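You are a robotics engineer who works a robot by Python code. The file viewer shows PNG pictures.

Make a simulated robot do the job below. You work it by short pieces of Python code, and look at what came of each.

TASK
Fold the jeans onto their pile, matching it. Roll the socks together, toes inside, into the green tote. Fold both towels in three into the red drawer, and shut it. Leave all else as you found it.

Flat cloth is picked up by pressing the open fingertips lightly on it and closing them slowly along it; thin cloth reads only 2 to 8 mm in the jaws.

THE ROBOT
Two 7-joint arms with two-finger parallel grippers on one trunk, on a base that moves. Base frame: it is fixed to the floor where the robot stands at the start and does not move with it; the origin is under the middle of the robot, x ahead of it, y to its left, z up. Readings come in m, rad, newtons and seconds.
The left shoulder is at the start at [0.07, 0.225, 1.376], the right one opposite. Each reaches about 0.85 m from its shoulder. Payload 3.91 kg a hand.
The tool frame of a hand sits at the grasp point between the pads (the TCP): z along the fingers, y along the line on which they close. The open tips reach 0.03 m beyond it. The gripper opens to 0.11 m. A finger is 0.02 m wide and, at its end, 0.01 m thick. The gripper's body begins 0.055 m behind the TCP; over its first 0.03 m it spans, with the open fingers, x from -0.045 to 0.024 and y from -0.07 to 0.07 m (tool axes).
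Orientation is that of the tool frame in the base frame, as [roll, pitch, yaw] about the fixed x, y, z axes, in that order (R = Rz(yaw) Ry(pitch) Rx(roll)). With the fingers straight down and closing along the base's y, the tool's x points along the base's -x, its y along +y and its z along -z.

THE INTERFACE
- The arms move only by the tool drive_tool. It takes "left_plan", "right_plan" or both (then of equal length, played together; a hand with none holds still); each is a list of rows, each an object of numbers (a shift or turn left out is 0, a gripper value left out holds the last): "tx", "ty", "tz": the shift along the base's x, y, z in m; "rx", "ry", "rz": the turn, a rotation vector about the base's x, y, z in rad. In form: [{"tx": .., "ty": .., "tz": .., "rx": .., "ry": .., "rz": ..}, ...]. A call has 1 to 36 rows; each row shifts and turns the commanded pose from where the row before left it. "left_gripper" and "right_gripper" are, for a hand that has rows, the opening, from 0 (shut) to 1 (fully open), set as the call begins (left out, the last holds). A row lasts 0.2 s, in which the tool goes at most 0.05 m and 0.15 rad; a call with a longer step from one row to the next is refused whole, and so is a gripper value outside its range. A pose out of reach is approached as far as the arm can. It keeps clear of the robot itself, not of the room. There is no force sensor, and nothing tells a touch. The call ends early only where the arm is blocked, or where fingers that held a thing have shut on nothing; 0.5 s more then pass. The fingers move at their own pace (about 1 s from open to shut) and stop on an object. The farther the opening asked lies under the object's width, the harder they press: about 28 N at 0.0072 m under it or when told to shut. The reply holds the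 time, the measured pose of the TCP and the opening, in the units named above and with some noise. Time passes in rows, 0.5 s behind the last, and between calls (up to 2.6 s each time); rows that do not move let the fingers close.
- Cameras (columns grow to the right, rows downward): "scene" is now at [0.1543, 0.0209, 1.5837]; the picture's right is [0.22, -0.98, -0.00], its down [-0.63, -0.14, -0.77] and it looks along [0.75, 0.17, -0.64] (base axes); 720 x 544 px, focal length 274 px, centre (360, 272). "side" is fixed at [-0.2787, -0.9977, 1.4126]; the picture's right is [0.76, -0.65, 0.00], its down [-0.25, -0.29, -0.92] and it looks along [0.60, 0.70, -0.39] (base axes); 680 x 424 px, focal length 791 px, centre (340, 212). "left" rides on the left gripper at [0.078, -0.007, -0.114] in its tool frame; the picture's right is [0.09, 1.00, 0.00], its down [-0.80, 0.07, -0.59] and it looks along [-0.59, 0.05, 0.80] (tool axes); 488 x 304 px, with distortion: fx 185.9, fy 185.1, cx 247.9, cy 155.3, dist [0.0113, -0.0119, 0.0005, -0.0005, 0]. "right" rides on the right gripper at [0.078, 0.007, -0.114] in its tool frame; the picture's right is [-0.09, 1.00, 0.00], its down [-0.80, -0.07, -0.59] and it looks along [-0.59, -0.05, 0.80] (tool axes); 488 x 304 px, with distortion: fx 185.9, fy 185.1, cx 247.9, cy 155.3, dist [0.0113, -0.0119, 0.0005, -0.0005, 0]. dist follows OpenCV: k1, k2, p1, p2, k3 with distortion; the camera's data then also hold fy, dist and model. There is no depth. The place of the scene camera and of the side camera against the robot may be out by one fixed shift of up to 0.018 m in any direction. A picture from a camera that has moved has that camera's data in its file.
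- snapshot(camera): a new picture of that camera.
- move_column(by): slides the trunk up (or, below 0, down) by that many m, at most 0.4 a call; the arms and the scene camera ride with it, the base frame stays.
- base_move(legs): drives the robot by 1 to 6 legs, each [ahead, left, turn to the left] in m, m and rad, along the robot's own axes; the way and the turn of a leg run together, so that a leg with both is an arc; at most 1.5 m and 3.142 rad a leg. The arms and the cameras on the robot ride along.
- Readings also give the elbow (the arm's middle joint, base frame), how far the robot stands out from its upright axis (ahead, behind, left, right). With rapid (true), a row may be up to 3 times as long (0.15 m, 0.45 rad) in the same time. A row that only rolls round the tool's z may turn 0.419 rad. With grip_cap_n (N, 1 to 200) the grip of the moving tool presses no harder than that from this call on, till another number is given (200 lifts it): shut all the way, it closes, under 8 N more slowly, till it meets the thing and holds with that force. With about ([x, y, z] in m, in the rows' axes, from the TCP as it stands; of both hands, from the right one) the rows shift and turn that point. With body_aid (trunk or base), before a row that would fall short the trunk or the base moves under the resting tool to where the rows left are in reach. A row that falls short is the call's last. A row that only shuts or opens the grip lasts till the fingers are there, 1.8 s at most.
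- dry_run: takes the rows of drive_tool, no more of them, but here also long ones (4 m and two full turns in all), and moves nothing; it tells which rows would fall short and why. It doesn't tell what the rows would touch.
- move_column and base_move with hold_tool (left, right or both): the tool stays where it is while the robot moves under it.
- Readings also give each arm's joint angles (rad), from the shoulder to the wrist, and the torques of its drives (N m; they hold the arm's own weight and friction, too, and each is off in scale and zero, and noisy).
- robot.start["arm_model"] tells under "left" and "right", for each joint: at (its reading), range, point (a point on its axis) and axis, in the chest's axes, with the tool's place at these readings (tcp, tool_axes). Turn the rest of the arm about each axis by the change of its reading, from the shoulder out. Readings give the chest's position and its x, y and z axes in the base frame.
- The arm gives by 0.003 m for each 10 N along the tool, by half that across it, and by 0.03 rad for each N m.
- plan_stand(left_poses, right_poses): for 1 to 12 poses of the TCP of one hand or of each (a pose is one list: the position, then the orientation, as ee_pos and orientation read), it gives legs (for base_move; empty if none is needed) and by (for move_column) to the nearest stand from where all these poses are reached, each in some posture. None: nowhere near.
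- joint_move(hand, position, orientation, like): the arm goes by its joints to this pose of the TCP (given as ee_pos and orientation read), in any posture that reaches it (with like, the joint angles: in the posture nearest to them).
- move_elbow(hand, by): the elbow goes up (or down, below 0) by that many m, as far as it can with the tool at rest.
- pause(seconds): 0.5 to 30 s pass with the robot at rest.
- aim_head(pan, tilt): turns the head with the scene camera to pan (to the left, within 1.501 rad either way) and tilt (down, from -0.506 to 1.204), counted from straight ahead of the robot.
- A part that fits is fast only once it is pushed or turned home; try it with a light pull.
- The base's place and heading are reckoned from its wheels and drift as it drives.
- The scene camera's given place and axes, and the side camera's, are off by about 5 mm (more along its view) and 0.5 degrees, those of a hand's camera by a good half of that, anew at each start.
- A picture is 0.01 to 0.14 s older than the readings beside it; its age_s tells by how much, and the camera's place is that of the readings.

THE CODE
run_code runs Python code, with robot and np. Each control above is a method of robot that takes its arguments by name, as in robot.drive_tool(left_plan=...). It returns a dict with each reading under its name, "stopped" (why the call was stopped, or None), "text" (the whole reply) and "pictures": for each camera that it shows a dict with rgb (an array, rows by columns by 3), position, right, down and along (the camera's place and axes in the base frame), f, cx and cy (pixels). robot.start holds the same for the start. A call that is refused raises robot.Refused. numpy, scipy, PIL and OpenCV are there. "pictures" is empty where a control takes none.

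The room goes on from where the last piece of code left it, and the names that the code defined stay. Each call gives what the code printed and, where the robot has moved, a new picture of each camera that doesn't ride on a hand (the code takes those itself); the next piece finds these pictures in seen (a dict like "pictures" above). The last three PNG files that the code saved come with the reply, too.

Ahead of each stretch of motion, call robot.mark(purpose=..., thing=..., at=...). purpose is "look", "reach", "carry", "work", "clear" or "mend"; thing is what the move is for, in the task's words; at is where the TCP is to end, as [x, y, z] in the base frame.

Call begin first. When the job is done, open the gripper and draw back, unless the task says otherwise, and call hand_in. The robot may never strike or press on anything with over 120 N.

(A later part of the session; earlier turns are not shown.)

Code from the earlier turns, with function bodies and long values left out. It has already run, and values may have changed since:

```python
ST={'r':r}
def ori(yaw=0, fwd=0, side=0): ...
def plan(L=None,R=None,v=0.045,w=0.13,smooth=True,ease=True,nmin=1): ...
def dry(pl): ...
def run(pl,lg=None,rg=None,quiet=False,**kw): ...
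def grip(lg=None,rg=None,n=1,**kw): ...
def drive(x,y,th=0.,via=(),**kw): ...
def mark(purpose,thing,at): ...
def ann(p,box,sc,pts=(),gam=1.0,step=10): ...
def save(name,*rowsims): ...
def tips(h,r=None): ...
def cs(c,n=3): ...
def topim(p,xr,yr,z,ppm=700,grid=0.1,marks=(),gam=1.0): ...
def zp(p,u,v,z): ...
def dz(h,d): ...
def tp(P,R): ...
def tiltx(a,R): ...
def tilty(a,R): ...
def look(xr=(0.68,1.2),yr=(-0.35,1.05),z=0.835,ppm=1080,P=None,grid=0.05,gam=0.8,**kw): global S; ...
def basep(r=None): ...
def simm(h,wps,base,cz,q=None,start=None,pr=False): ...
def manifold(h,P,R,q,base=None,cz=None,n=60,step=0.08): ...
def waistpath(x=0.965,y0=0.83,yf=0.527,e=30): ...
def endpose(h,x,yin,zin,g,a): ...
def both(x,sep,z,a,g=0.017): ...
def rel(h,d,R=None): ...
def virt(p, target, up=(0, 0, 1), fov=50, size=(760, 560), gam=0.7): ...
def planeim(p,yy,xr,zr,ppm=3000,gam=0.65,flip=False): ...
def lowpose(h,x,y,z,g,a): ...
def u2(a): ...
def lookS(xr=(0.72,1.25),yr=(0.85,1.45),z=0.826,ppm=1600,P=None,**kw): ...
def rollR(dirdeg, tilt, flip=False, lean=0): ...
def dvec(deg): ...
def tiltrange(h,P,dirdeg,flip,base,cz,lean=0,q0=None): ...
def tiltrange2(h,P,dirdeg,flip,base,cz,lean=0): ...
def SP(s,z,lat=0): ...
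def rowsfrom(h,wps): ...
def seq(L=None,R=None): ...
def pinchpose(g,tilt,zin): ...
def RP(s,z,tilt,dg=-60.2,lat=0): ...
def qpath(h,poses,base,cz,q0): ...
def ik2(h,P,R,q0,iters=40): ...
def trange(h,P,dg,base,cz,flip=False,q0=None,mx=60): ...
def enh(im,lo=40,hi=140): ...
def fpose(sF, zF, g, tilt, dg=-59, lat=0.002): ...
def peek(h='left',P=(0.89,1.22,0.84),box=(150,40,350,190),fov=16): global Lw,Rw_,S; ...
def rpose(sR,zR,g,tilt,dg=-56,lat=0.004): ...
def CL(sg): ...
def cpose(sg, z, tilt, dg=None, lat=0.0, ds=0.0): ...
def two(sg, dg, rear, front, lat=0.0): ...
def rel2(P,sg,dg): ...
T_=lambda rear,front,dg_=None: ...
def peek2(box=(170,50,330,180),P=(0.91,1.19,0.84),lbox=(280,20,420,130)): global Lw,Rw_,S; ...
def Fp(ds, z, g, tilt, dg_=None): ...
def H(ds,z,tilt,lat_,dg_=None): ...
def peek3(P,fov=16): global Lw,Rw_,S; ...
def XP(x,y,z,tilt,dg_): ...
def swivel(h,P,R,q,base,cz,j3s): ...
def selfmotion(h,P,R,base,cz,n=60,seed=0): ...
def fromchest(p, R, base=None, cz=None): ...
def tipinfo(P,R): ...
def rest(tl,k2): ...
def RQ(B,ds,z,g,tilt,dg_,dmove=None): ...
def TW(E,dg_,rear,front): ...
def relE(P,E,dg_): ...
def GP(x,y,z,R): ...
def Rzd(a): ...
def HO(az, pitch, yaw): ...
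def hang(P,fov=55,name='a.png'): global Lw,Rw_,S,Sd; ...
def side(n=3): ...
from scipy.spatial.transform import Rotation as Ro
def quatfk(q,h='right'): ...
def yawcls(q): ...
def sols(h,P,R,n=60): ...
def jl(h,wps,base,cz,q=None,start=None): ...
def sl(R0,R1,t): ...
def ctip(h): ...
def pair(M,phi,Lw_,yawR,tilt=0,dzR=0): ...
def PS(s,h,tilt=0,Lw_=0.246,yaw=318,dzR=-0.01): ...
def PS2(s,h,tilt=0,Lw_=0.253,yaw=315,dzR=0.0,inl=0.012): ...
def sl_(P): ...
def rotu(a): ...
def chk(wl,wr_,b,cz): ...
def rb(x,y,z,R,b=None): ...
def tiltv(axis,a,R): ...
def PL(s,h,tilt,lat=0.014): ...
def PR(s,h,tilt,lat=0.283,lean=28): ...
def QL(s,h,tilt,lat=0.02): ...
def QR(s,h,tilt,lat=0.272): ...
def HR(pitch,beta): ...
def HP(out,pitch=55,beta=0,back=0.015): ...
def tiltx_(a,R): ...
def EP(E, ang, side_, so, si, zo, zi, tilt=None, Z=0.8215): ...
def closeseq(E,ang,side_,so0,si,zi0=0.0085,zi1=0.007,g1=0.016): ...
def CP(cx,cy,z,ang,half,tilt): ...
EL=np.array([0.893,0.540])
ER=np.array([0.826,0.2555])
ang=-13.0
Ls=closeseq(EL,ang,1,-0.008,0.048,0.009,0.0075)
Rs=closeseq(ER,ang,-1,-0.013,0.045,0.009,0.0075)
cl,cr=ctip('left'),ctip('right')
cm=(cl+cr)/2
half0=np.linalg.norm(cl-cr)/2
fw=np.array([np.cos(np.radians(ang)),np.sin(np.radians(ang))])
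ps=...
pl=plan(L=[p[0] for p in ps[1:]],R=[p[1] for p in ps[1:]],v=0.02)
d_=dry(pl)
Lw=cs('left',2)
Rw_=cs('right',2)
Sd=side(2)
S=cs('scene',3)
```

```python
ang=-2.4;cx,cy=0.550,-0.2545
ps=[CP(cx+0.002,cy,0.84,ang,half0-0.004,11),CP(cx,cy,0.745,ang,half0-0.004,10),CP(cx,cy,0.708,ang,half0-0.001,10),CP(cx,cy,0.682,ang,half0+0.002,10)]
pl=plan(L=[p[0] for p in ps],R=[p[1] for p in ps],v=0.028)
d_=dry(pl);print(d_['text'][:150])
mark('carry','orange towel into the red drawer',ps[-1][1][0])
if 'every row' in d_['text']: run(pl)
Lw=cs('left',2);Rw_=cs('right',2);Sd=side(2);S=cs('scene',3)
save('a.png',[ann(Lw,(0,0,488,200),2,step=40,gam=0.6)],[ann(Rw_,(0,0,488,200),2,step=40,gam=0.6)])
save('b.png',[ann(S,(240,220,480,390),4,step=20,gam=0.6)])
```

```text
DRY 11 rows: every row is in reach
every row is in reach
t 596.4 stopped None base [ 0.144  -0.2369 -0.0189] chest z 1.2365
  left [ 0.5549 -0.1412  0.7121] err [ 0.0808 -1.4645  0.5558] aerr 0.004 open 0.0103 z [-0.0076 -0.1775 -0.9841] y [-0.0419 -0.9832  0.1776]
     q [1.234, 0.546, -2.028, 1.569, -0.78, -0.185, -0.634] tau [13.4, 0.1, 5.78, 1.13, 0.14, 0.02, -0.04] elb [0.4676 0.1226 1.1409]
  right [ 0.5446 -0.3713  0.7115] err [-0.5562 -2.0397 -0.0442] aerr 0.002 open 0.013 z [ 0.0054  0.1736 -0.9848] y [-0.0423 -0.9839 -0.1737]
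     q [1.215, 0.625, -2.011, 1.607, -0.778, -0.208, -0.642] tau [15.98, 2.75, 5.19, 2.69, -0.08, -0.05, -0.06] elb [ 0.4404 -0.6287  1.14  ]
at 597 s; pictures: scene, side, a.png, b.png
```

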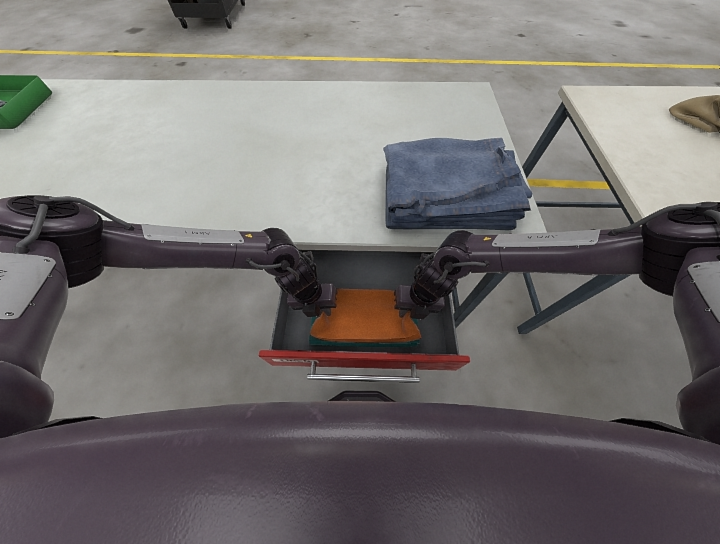

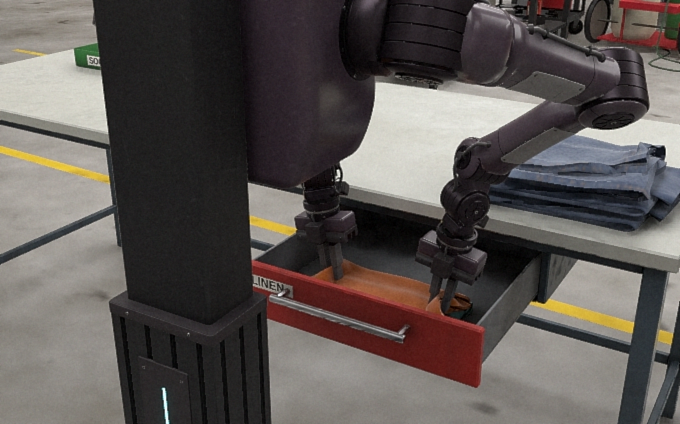

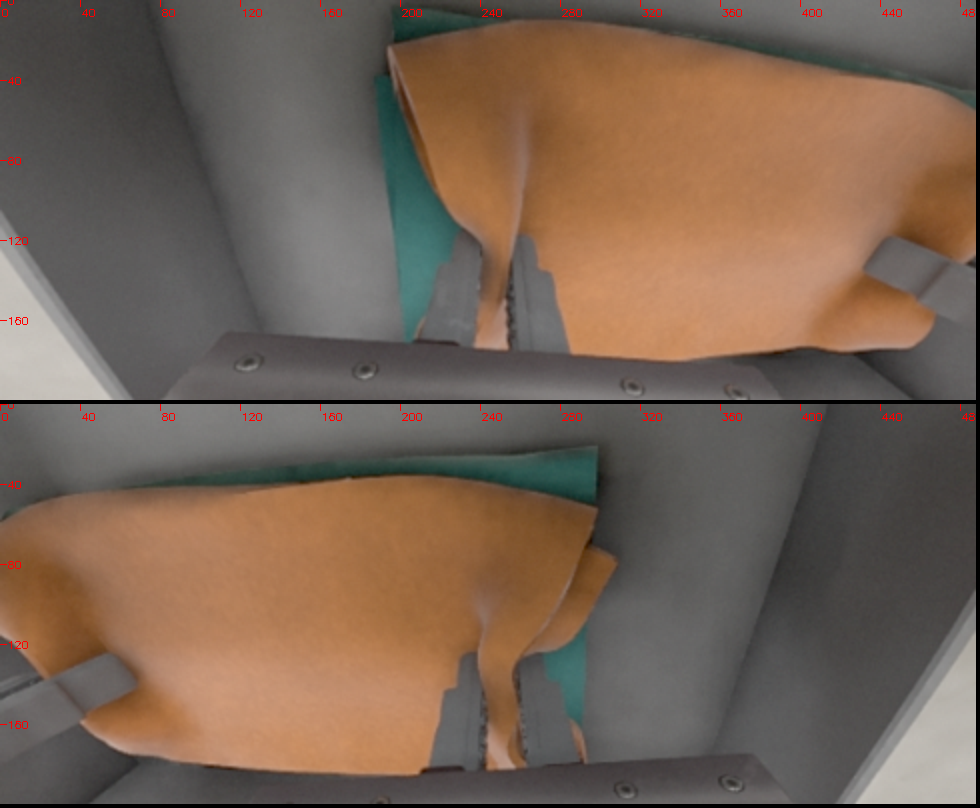

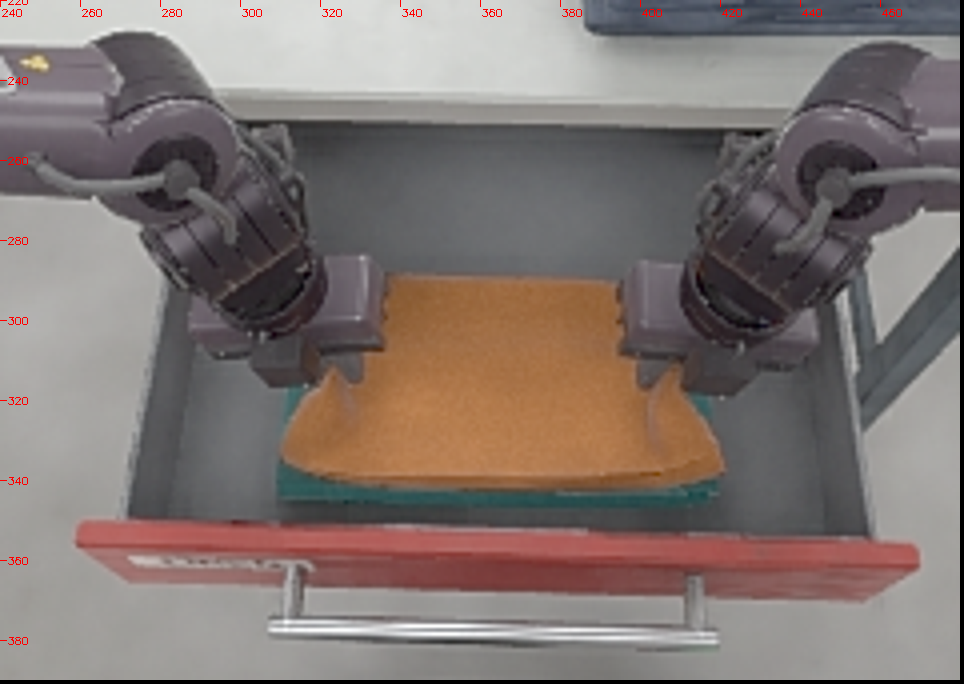

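```python
ps=[CP(cx,cy,0.682,ang,half0+0.003,9),CP(cx,cy,0.683,ang,half0+0.007,7.5),CP(cx,cy,0.686,ang,half0+0.012,6),CP(cx,cy,0.691,ang,half0+0.015,5),CP(cx,cy,0.698,ang,half0+0.017,5),CP(cx,cy,0.71,ang,half0+0.018,5),CP(cx,cy,0.735,ang,half0+0.018,5)]
mark('clear','orange towel: let go',rb(0.34,-0.16,0.86,HO(20,18,250))[0])
run(seq([p[0] for p in ps],[p[1] for p in ps]),lg=0.054,rg=0.054,quiet=True)
Lw=cs('left',2);Rw_=cs('right',2)
save('a.png',[ann(Lw,(0,0,488,200),2,step=40,gam=0.6)],[ann(Rw_,(0,0,488,200),2,step=40,gam=0.6)])
p1=CP(cx,cy,0.80,ang,half0+0.022,5)
wl=[p1[0],rb(0.39,0.20,0.87,tiltx_(-5,ori(170))),rb(0.36,0.29,0.92,ori(150))]
wr_=[p1[1],rb(0.38,-0.16,0.84,HO(50,8,215)),rb(0.33,-0.135,0.83,HO(20,18,262))]
pl=plan(L=wl,R=wr_,v=0.04,w=0.14)
d_=dry(pl);print(d_['text'][:300])
chk(wl,wr_,tuple(basep()),1.2365)
```

```text
DRY 15 rows: every row is in reach
every row is in reach
left 0 [ 1.48  0.64 -1.96  1.84 -1.08 -0.15 -0.43] 0.0002
left 1 [ 1.67  0.97 -1.96  2.08 -1.2  -0.05 -0.67] 0.0002
left 2 [ 1.92  1.25 -2.06  2.21 -1.39  0.   -1.15] 0.0
right 0 [ 1.47  0.73 -1.95  1.88 -1.09 -0.17 -0.43] 0.0002
right 1 [ 1.6   0.89 -2.01  2.13 -1.06 -0.24 -1.01] 0.0002
right 2 [ 1.59  0.82 -2.18  2.35 -0.93 -0.66 -1.66] 0.0002
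at 599 s; pictures: scene, side, a.png
```

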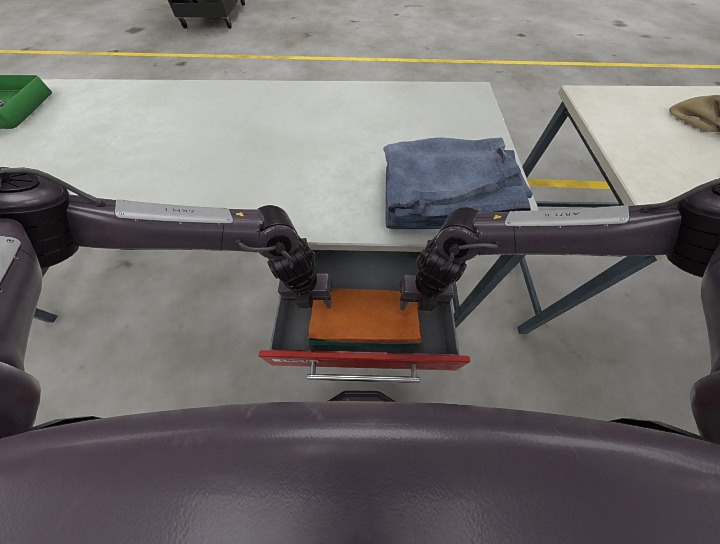

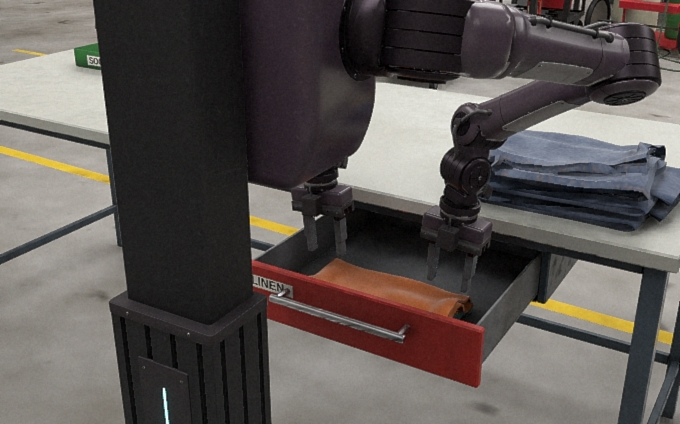

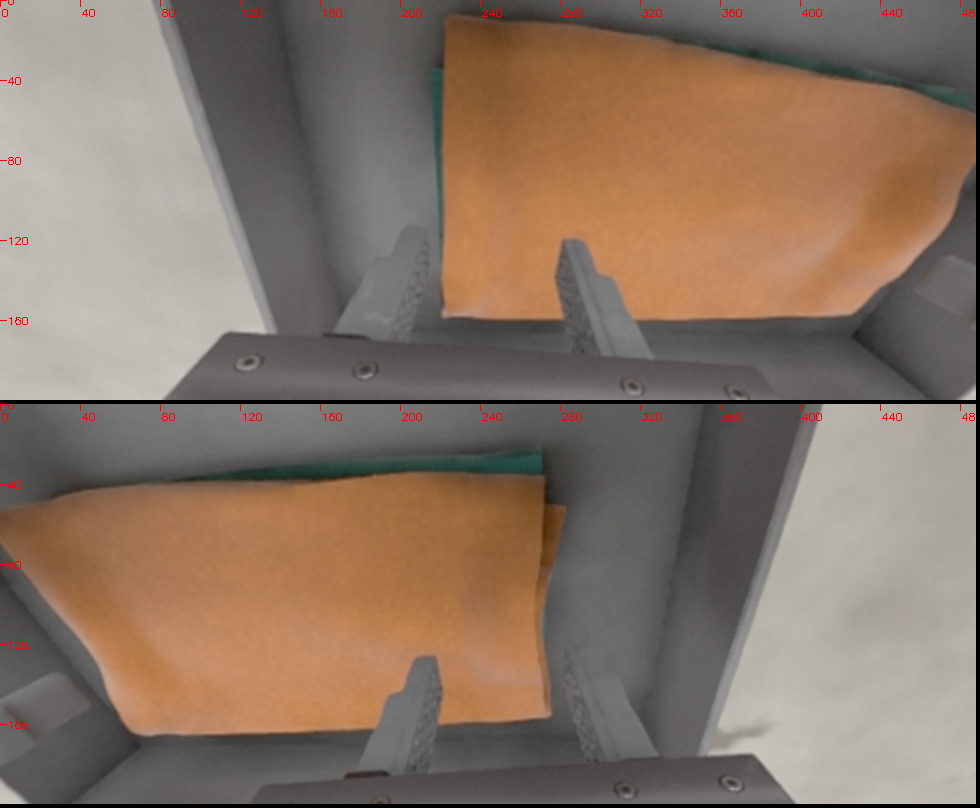

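```python
Lw=cs('left',4);Rw_=cs('right',4);Sd=side(5);S=cs('scene',4)
save('a.png',[ann(Sd,(300,240,490,340),5,step=20,gam=0.55)])
save('b.png',[ann(Lw,(340,20,488,180),5,step=20,gam=0.8)])
save('c.png',[ann(S,(290,275,440,360),6,step=20,gam=0.7)])
```

```text
at 599 s; pictures: a.png, b.png, c.png
```

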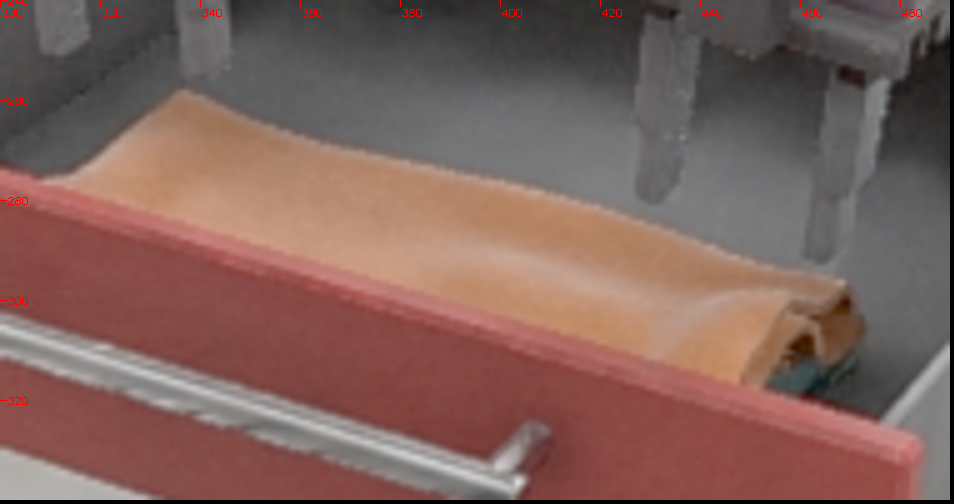

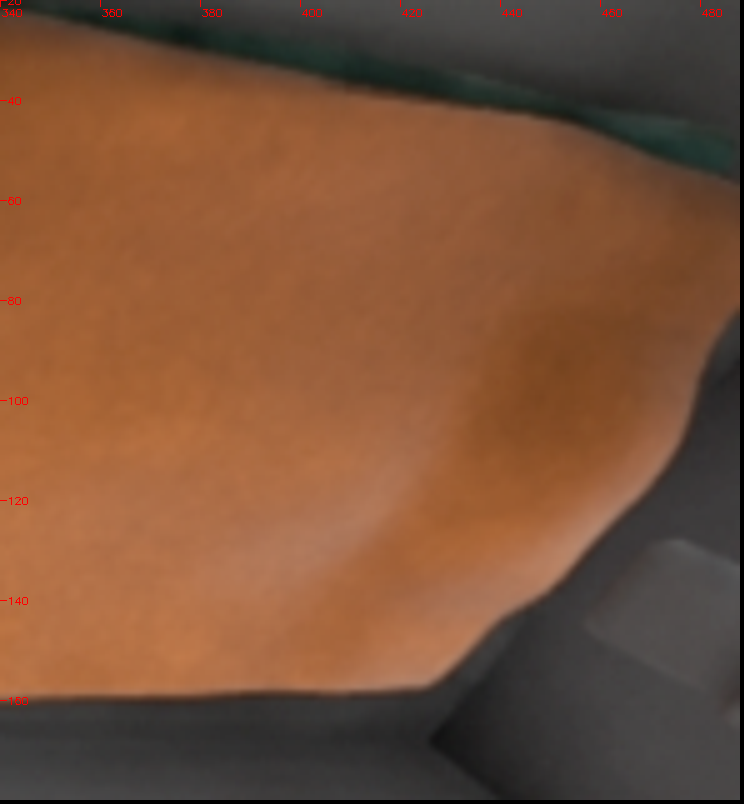

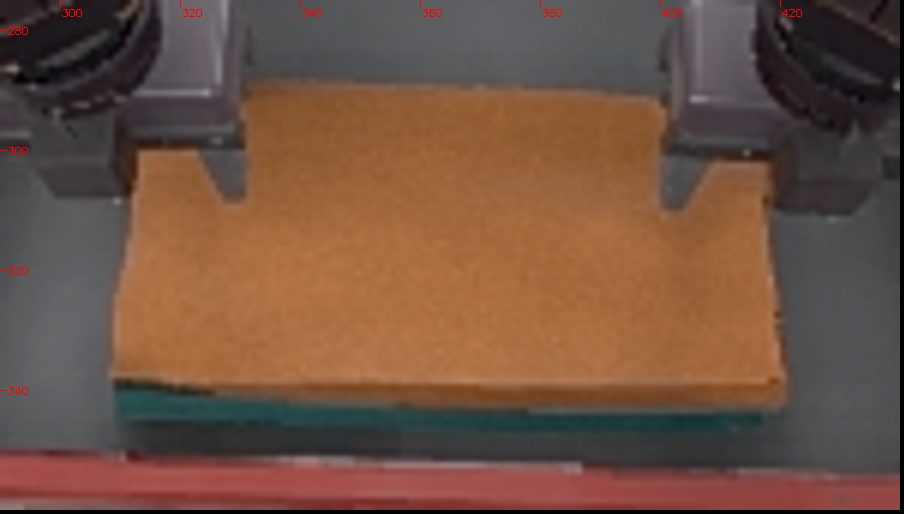

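```python
for z in (0.69,0.70,0.71): print(z,np.round(zp(Sd,457,298.5,z),3),np.round(zp(Lw,472,113,z),3),np.round(zp(Rw_,269,125,z),3))
print([np.round(t,3) for t in tips('right')])
print(zp(Rw_,271,37,0.685),zp(Rw_,274,157,0.68))
```

```text
0.69 [ 0.604 -0.376  0.69 ] [ 0.551 -0.409  0.69 ] [ 0.528 -0.397  0.69 ]
0.7 [ 0.587 -0.382  0.7  ] [ 0.555 -0.393  0.7  ] [ 0.533 -0.397  0.7  ]
0.71 [ 0.57  -0.389  0.71 ] [ 0.559 -0.377  0.71 ] [ 0.539 -0.397  0.71 ]
[array([ 0.535, -0.355,  0.737]), array([ 0.533, -0.409,  0.732]), array([ 0.555, -0.356,  0.737]), array([ 0.553, -0.41 ,  0.732])]
[ 0.6105 -0.4039  0.685 ] [ 0.4752 -0.3998  0.68  ]
at 599 s; pictures: none, as the robot has not moved
```

```python
Rp=Ro.from_euler('z',ang,degrees=True).as_matrix()@tiltx_(2,ori(180))
wr1=[GP(0.553,-0.363,0.712,Rp),GP(0.554,-0.361,0.677,Rp)]
wl1=[CP(cx,cy,0.77,ang,half0+0.02,5)[0],p1[0]]
pl=plan(L=wl1,R=wr1,v=0.016)
d_=dry(pl);print(d_['text'][:100])
mark('work','orange towel: pat its end flat',wr1[-1][0])
run(pl)
Lw=cs('left',2);Sd=side(3)
im1=ann(Sd,(300,240,490,340),5,step=20,gam=0.55)
wl=[rb(0.40,0.16,0.85,tiltx_(-5,ori(175))),rb(0.38,0.22,0.885,tiltx_(-3,ori(165))),rb(0.36,0.29,0.92,ori(150))]
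wr_=[GP(0.552,-0.365,0.78,Rp),rb(0.38,-0.15,0.835,HO(50,8,215)),rb(0.33,-0.135,0.83,HO(20,18,262))]
pl=plan(L=wl,R=wr_,v=0.04,w=0.14)
d_=dry(pl);print(d_['text'][:100])
mark('clear','orange towel: draw back',wr_[-1][0])
if 'every row' in d_['text']: run(pl,rg=0.036,quiet=True)
Sd=side(4);S=cs('scene',4)
save('a.png',[im1],[ann(Sd,(300,240,490,340),5,step=20,gam=0.55)])
save('c.png',[ann(S,(290,275,440,360),6,step=20,gam=0.7)])
```

```text
DRY 6 rows: every row is in reach
every row is in reach
t 600.3 stopped None base [ 0.1442 -0.2365 -0.0189] chest z 1.2359
  left [ 0.5552 -0.123   0.83  ] err [-0.3701 -0.6904  0.1142] aerr 0.003 open 0.0541 z [-0.0008 -0.0885 -0.9961] y [-0.0427 -0.9952  0.0885]
     q [1.478, 0.656, -1.944, 1.862, -1.089, -0.161, -0.428] tau [12.92, -0.28, 6.99, 0.58, 0.27, 0.18, -0.09] elb [0.4678 0.1505 1.206 ]
  right [ 0.5528 -0.3643  0.707 ] err [-1.1959 -2.2314  0.0183] aerr 0.004 open 0.0541 z [-0.0004  0.0386 -0.9993] y [-0.0427 -0.9983 -0.0386]
     q [1.236, 0.489, -2.026, 1.527, -0.906, -0.253, -0.536] tau [16.17, 2.23, 5.15, 2.97, -0.15, 0.05, -0.04] elb [ 0.4615 -0.5929  1.138 ]
DRY 16 rows: every row is in reach
every row is in reach
at 604 s; pictures: scene, side, a.png, c.png
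```

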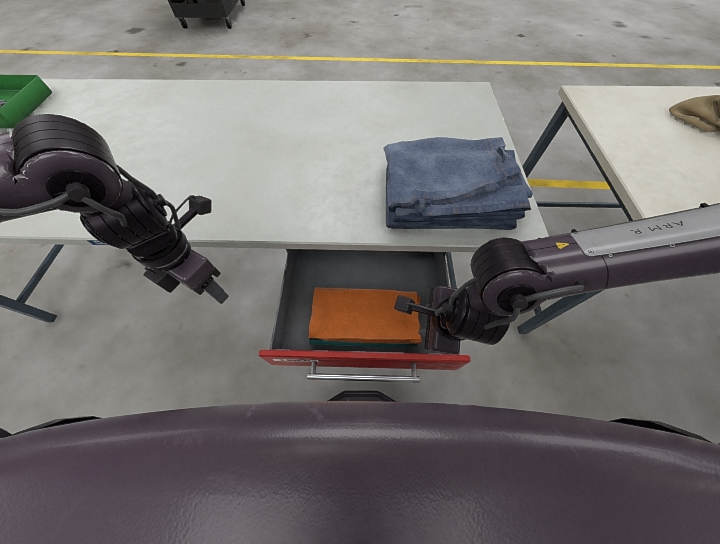

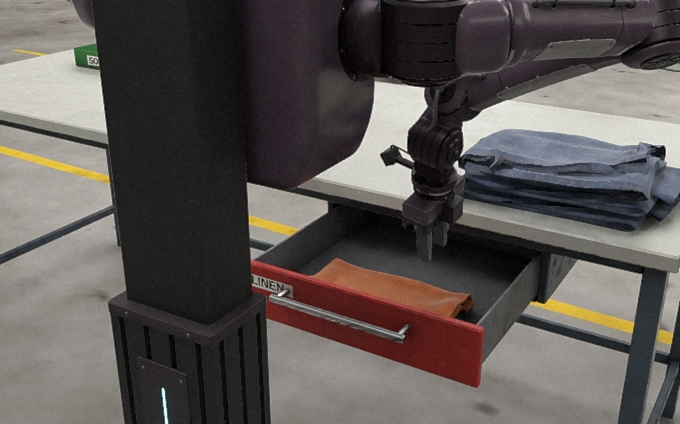

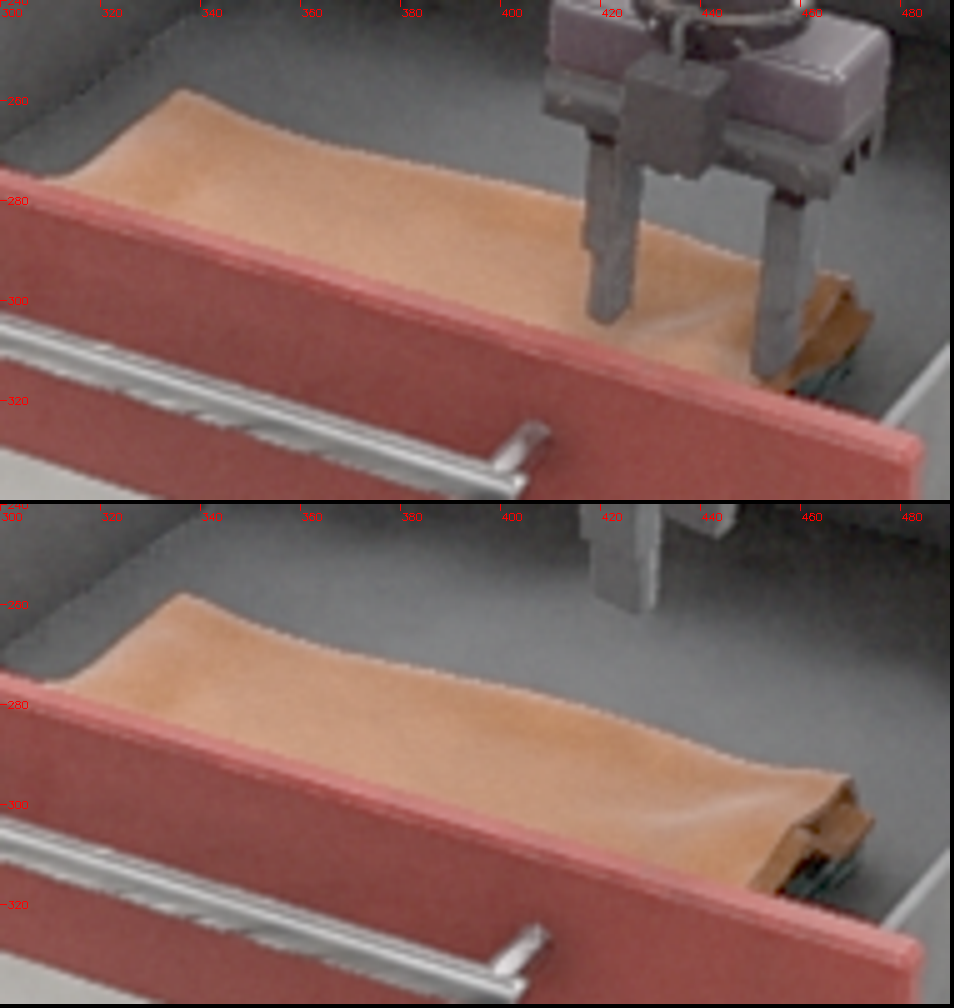

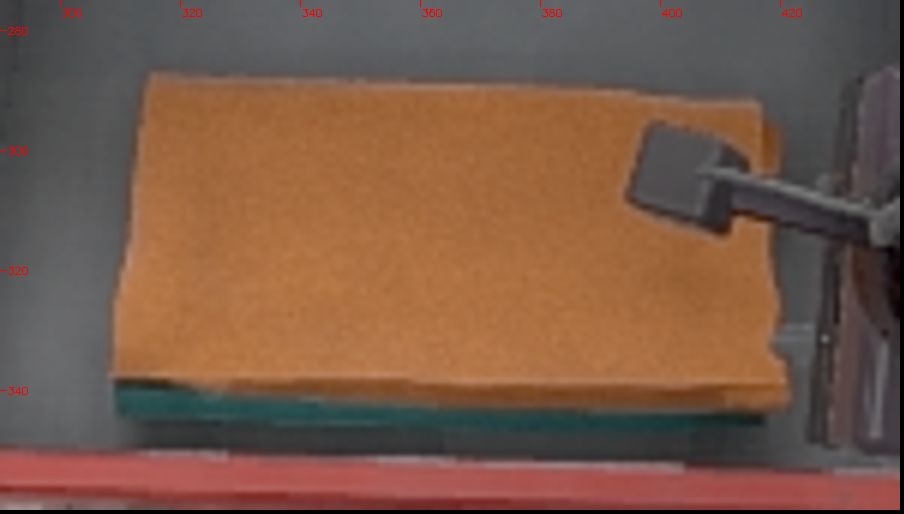

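```python
mark('reach','red drawer, handle',(0.385,-0.27,0.86))
drive(0.062,-0.118,np.radians(-2.4))
S=cs('scene',4);Rw_=cs('right',3);Sd=side(3)
save('a.png',[ann(Rw_,(0,0,488,304),2,step=20,gam=0.7)])
save('b.png',[ann(S,(300,215,530,375),4,step=10,gam=0.6)])
```

```text
t 605.8 stopped None base [ 0.0624 -0.1179 -0.0403] chest z 1.2347
  left [0.4354 0.1564 0.9504] err [0. 0. 0.] aerr 0.000 open 0.0541 z [ 0.0019 -0.0007 -1.    ] y [-0.5334 -0.8459 -0.0004]
     q [1.936, 1.255, -2.051, 2.227, -1.396, 0.005, -1.148] tau [8.93, -3.65, 6.81, -0.87, 0.19, 0.19, -0.05] elb [0.2594 0.3782 1.265 ]
  right [ 0.3782 -0.2712  0.8585] err [0. 0. 0.] aerr 0.000 open 0.0352 z [ 0.294   0.092  -0.9514] y [ 0.9431 -0.1895  0.2731]
     q [1.6, 0.833, -2.178, 2.37, -0.942, -0.667, -1.655] tau [11.67, 1.06, 5.01, 3.41, 0.26, -0.1, -0.16] elb [ 0.3292 -0.5652  1.23  ]
at 606 s; pictures: scene, side, a.png, b.png
```

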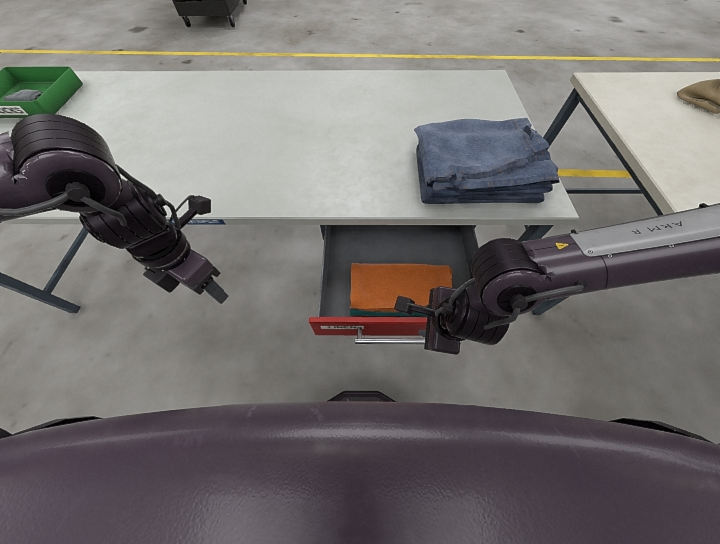

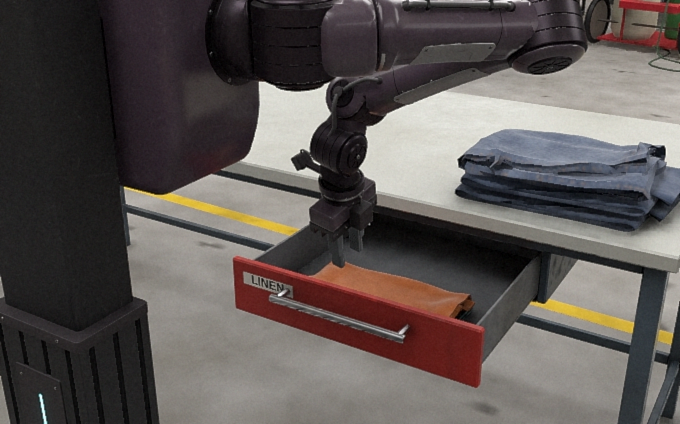

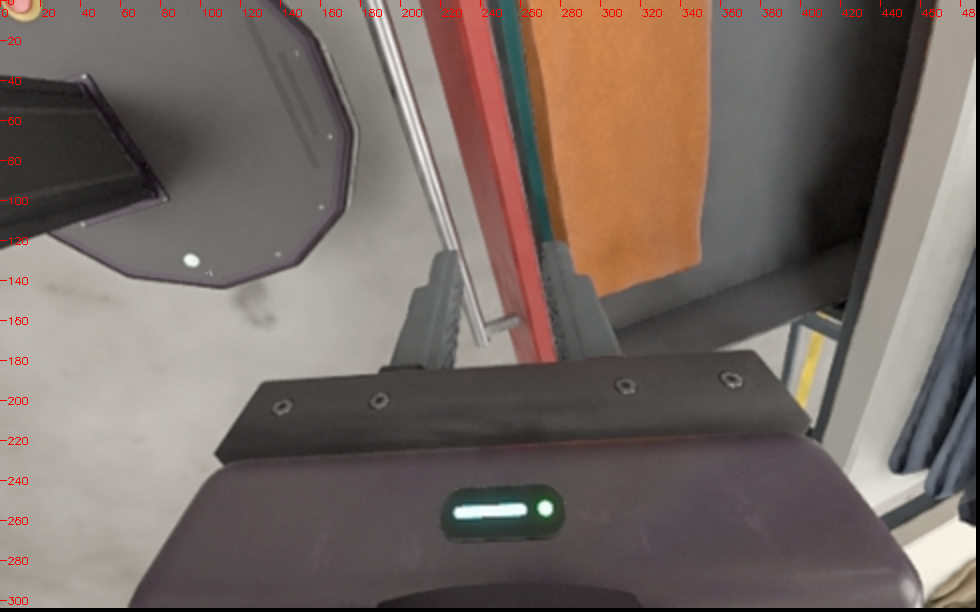

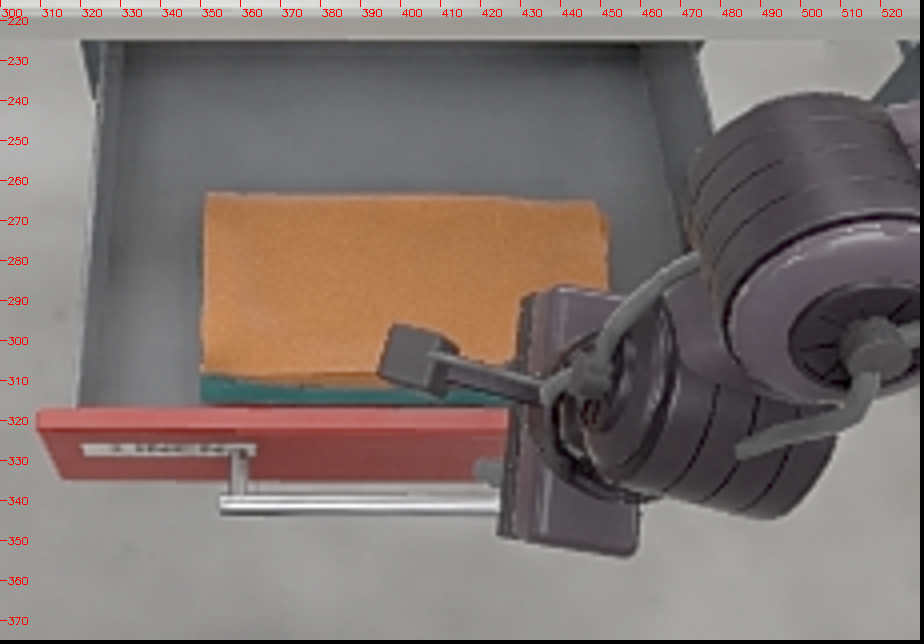

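```python
zb=0.7222
a=zp(Rw_,185,0,zb);b=zp(Rw_,241.5,172,zb);c_=zp(S,355,341,zb);e=zp(S,423,341,zb);print(a,b,c_,e)
print('bar dir',np.degrees(np.arctan2(-(a[0]-b[0]),a[1]-b[1])))
e1=zp(S,230,217.5,0.8215);e2=zp(S,577,217.5,0.8215);print(e1,e2,np.degrees(np.arctan2(-(e1[0]-e2[0]),e1[1]-e2[1])))
print(zp(S,319,316,0.742),zp(S,324,240,0.742))
th_=-2.5
dz_=np.array([np.cos(np.radians(th_)),np.sin(np.radians(th_)),0])
t=(-0.247-b[1])/(a[1]-b[1]);Ho=b+(a-b)*t;Ho[2]=zb;print(Ho)
def HQ(inn,pitch,back=0.013):
    R=HO(th_,pitch,270+th_); return (Ho+inn*dz_-back*R[:,2],R)
w0=[HQ(0,28,0.065),HQ(0,32,0.013)]
w1=[HQ(0.10,36),HQ(0.2,42),HQ(0.28,46),HQ(0.305,46)]
print(dry(plan(R=w0+w1,v=0.04,smooth=False))['text'][:300])
chk([],w0+w1,tuple(basep()),1.235)
```

```text
[ 0.3799 -0.1454  0.7222] [ 0.3711 -0.3742  0.7222] [ 0.3814 -0.116   0.7222] [ 0.3746 -0.2848  0.7222]
bar dir -2.2007936852124086
[0.7083 0.2152 0.8215] [ 0.6677 -0.731   0.8215] -2.4569977829574183
[ 0.4432 -0.027   0.742 ] [ 0.68   -0.0335  0.742 ]
[ 0.376  -0.247   0.7222]
DRY 14 rows: every row is in reach
every row is in reach
right 0 [ 1.28  0.49 -2.26  2.17 -0.97 -1.15 -1.56] 0.0002
right 1 [ 1.33  0.34 -2.49  2.01 -0.61 -1.14 -1.69] 0.0002
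right 2 [ 1.41  0.35 -2.49  1.84 -0.44 -0.97 -1.89] 0.0001
right 3 [ 1.42  0.3  -2.49  1.59 -0.32 -0.84 -2.01] 0.0
right 4 [ 1.39  0.23 -2.49  1.32 -0.25 -0.71 -2.07] 0.0
right 5 [ 1.37  0.2  -2.48  1.22 -0.25 -0.64 -2.08] 0.0
at 606 s; pictures: scene, side
```

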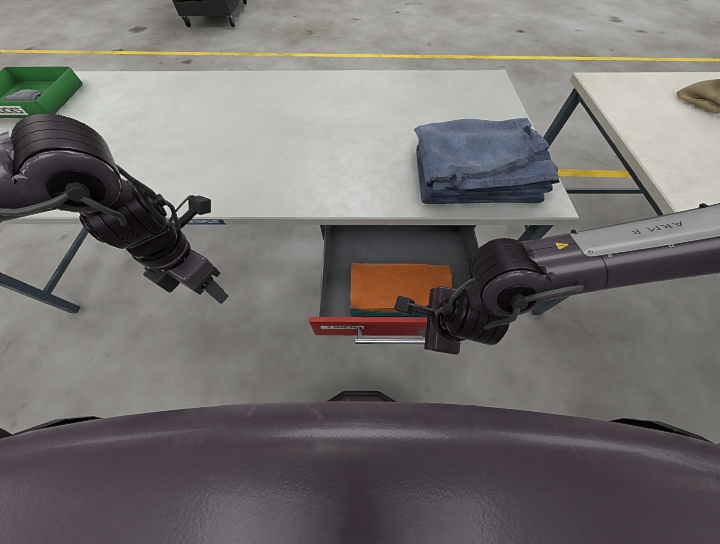

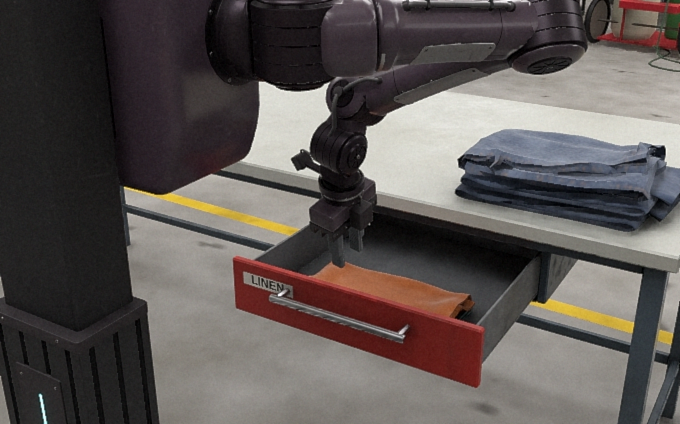

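```python
th_=-2.3
dz_=np.array([np.cos(np.radians(th_)),np.sin(np.radians(th_)),0])
w0=[HQ(0.002,29,0.065),HQ(0,34,0.013)]
pl=plan(R=w0,v=0.025,w=0.1)
d_=dry(pl);print(d_['text'][:100])
mark('reach','red drawer, handle',w0[-1][0])
if 'every row' in d_['text']:
    run(pl,rg=0.033,quiet=True)
    grip(rg=0.0,grip_cap_n=200)
    g=ST['r']['right_opening']
    if 0.012<g<0.016:
        w1=[HQ(0.02,34),HQ(0.10,37),HQ(0.2,42),HQ(0.274,46)]
        pl=plan(R=w1,v=0.022)
        d_=dry(pl);print(d_['text'][:100])
        mark('work','red drawer: push it shut',HQ(0.30,46)[0])
        if 'every row' in d_['text']: run(pl)
S=cs('scene',3);Rw_=cs('right',3);Sd=side(3)
save('a.png',[ann(Rw_,(0,0,488,304),2,step=20,gam=0.7)])
save('b.png',[ann(Sd,(300,140,600,330),3,step=20,gam=0.7)])
```

```text
DRY 8 rows: every row is in reach
every row is in reach
t 608.5 stopped None base [ 0.0624 -0.1177 -0.0405] chest z 1.2346
  left [0.4353 0.1562 0.9506] err [-0.149  -0.1667  0.2   ] aerr 0.001 open 0.0541 z [ 0.0019 -0.0007 -1.    ] y [-0.5342 -0.8453 -0.0004]
     q [1.936, 1.255, -2.049, 2.227, -1.398, 0.005, -1.147] tau [9.26, -3.44, 6.62, -1.11, 0.15, 0.05, -0.09] elb [0.2594 0.3782 1.265 ]
  right [ 0.3663 -0.247   0.7319] err [-2.4221 -0.3108 -1.0775] aerr 0.006 open 0.0134 z [ 0.5539 -0.0224 -0.8323] y [ 0.8316 -0.0336  0.5544]
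     q [1.33, 0.274, -2.52, 2.011, -0.654, -1.185, -1.59] tau [16.21, 0.95, 4.24, 3.02, -0.14, -1.92, -0.06] elb [ 0.3997 -0.4279  1.15  ]
DRY 15 rows: every row is in reach
every row is in reach
t 612.0 stopped None base [ 0.0615 -0.1182 -0.0405] chest z 1.2352
  left [0.4348 0.1559 0.9509] err [-0.64   -0.4477  0.5   ] aerr 0.001 open 0.0541 z [ 0.0019 -0.0007 -1.    ] y [-0.5342 -0.8453 -0.0004]
     q [1.934, 1.255, -2.051, 2.225, -1.396, 0.003, -1.148] tau [9.51, -3.02, 6.6, -0.79, 0.17, 0.07, -0.05] elb [0.2594 0.3782 1.266 ]
  right [ 0.6333 -0.2584  0.7287] err [-7.1462 -0.7797 -2.5306] aerr 0.019 open 0.0139 z [ 0.7052 -0.0306 -0.7084] y [ 0.7079 -0.0265  0.7058]
     q [1.281, 0.377, -2.274, 1.379, -0.218, -0.773, -2.335] tau [24.58, 0.54, 8.54, -2.52, 2.48, -1.55, -0.13] elb [ 0.3885 -0.4539  1.142 ]
at 612 s; pictures: scene, side, a.png, b.png
```

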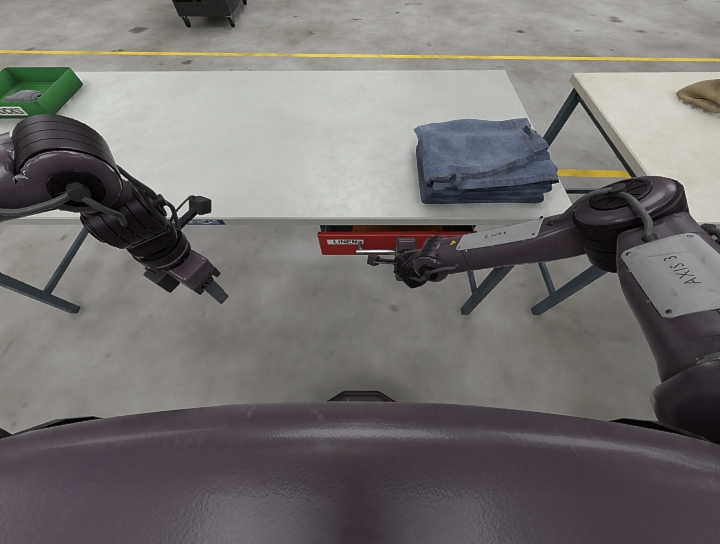

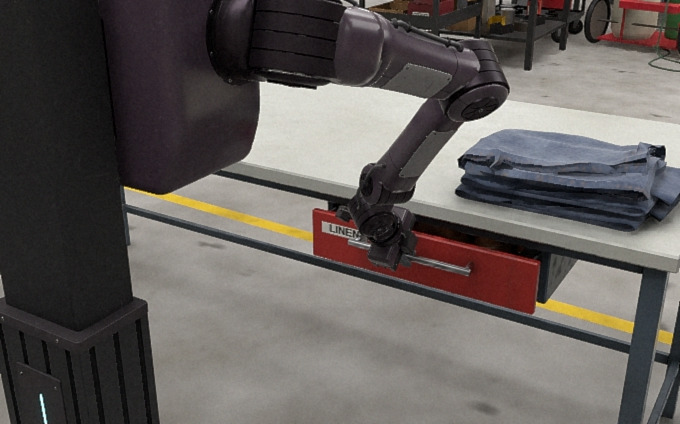

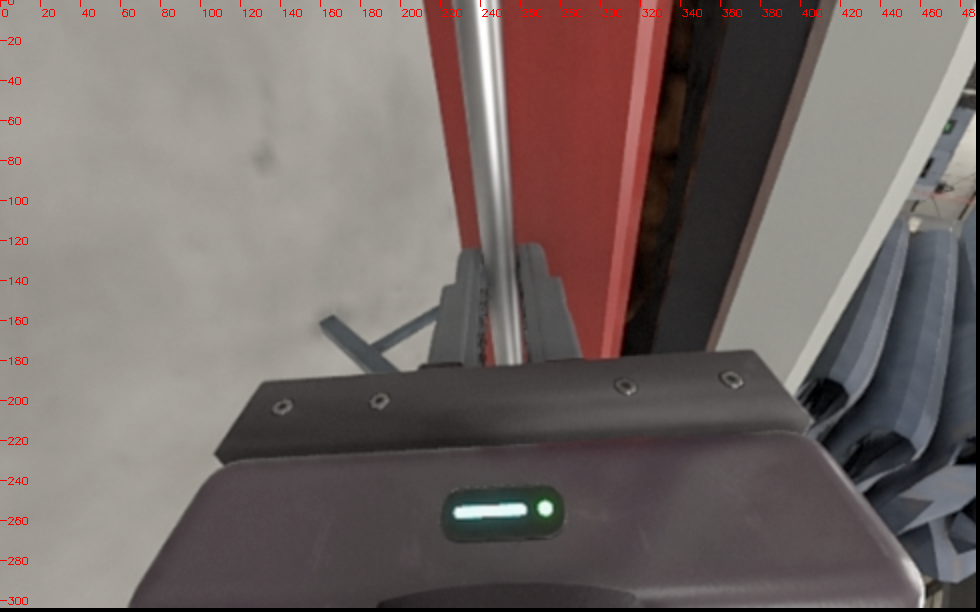

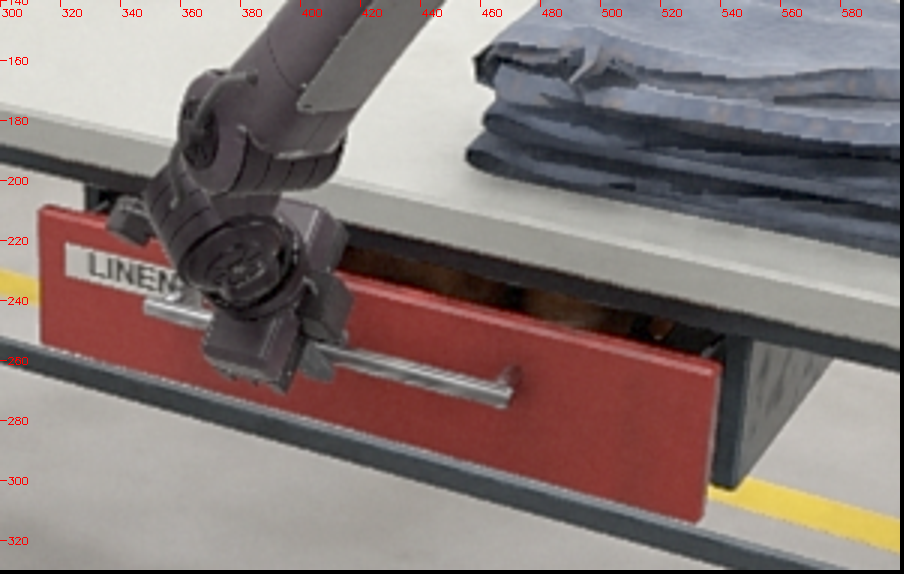

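```python
pl=plan(R=[HQ(0.304,47)],v=0.008)
run(pl)
Sd=side(4);Rw_=cs('right',3)
save('b.png',[ann(Sd,(300,180,600,330),3,step=20,gam=0.7)])
save('a.png',[ann(Rw_,(150,0,450,190),3,step=20,gam=0.6)])
```

```text
t 613.3 stopped None base [ 0.0601 -0.1183 -0.0408] chest z 1.2352
  left [0.4343 0.1558 0.9511] err [-1.1047 -0.6322  0.7   ] aerr 0.002 open 0.0541 z [ 0.0025  0.0003 -1.    ] y [-0.5342 -0.8453 -0.0016]
     q [1.934, 1.253, -2.051, 2.224, -1.395, 0.003, -1.148] tau [9.07, -3.73, 6.66, -0.91, 0.17, 0.15, -0.1] elb [0.2594 0.3782 1.266 ]
  right [ 0.6593 -0.2595  0.7284] err [-10.9342  -0.6531  -2.666 ] aerr 0.025 open 0.0139 z [ 0.7136 -0.0303 -0.6999] y [ 0.6993 -0.0268  0.7143]
     q [1.271, 0.337, -2.264, 1.272, -0.218, -0.709, -2.342] tau [30.19, 0.04, 10.06, -5.27, 3.43, -1.91, -0.26] elb [ 0.3916 -0.4423  1.138 ]
at 613 s; pictures: scene, side, b.png, a.png
```

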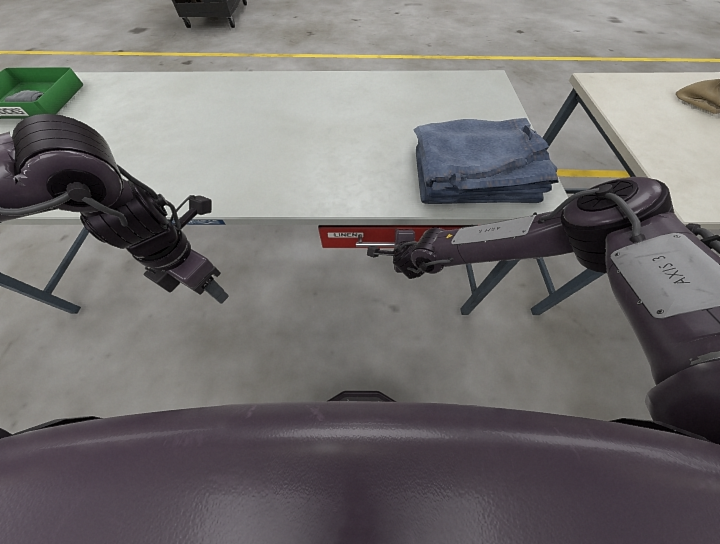

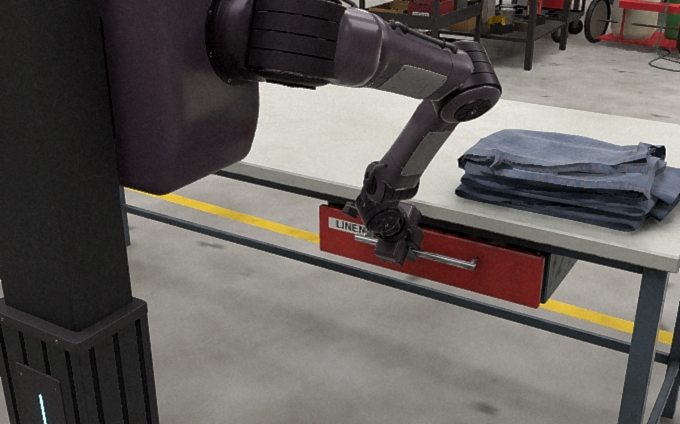

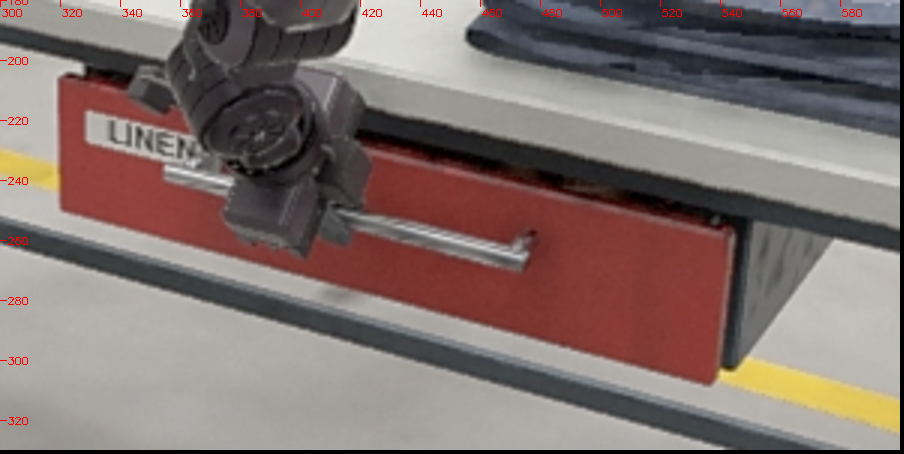

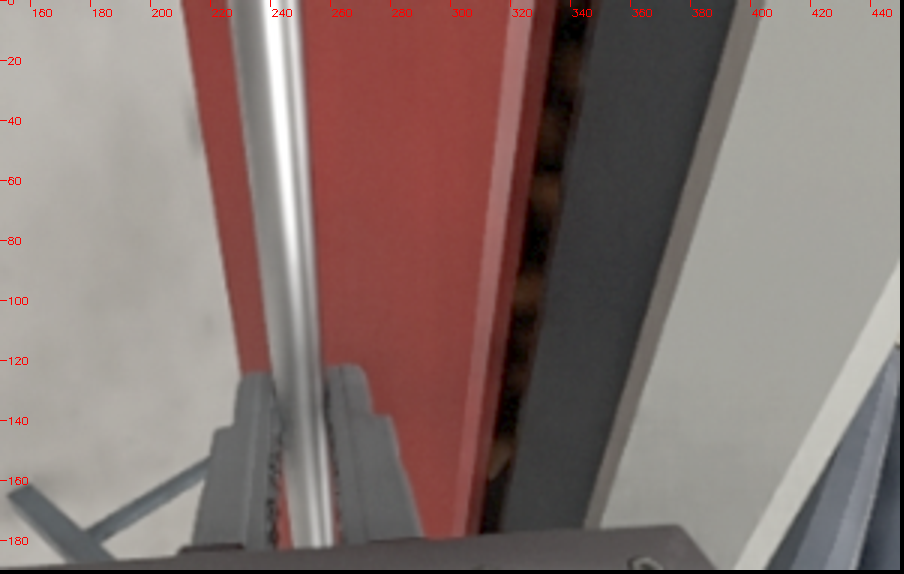

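```python
mark('clear','red drawer, handle',rb(0.40,-0.22,0.90,HO(10,20,265))[0])
p0=HQ(0.2945,47)
run(seq(None,[HQ(0.298,47),p0,p0]),rg=0.034,quiet=True)
w=[HQ(0.293,46,0.06),(np.array([0.55,-0.29,0.84]),HO(5,34,266)),rb(0.41,-0.22,0.90,HO(10,18,262))]
pl=plan(R=w,v=0.035)
d_=dry(pl);print(d_['text'][:100])
if 'every row' in d_['text']: run(pl)
Sd=side(5);S=cs('scene',5)
save('a.png',[ann(Sd,(300,180,600,330),3,step=20,gam=0.7)])
save('b.png',[ann(S,(400,100,590,215),5,step=20,gam=0.8)],[ann(S,(0,55,110,125),6,step=20,gam=0.8)])
save('c.png',[robot.start['pictures']['scene']['rgb']] if 'pictures' in robot.start else [S['rgb']])
```

```text
DRY 11 rows: every row is in reach
every row is in reach
t 616.9 stopped None base [ 0.0625 -0.1189 -0.0405] chest z 1.2352
  left [0.4355 0.1554 0.9506] err [ 0.0532 -0.9472  0.2   ] aerr 0.002 open 0.0541 z [ 0.0002  0.0003 -1.    ] y [-0.5342 -0.8453 -0.0004]
     q [1.934, 1.255, -2.051, 2.225, -1.396, 0.003, -1.148] tau [9.25, -3.98, 6.88, -0.53, 0.08, 0.05, -0.06] elb [0.2594 0.3782 1.266 ]
  right [ 0.4552 -0.356   0.929 ] err [ 0.0268 -0.4782  0.4683] aerr 0.005 open 0.0339 z [ 0.3075  0.0453 -0.9505] y [ 0.9379 -0.1833  0.2946]
     q [1.78, 1.15, -2.019, 2.297, -1.121, -0.356, -1.936] tau [12.42, -0.5, 6.17, 1.46, 0.17, -0.12, -0.01] elb [ 0.2504 -0.6184  1.256 ]
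at 617 s; pictures: scene, side, a.png, b.png, c.png
```

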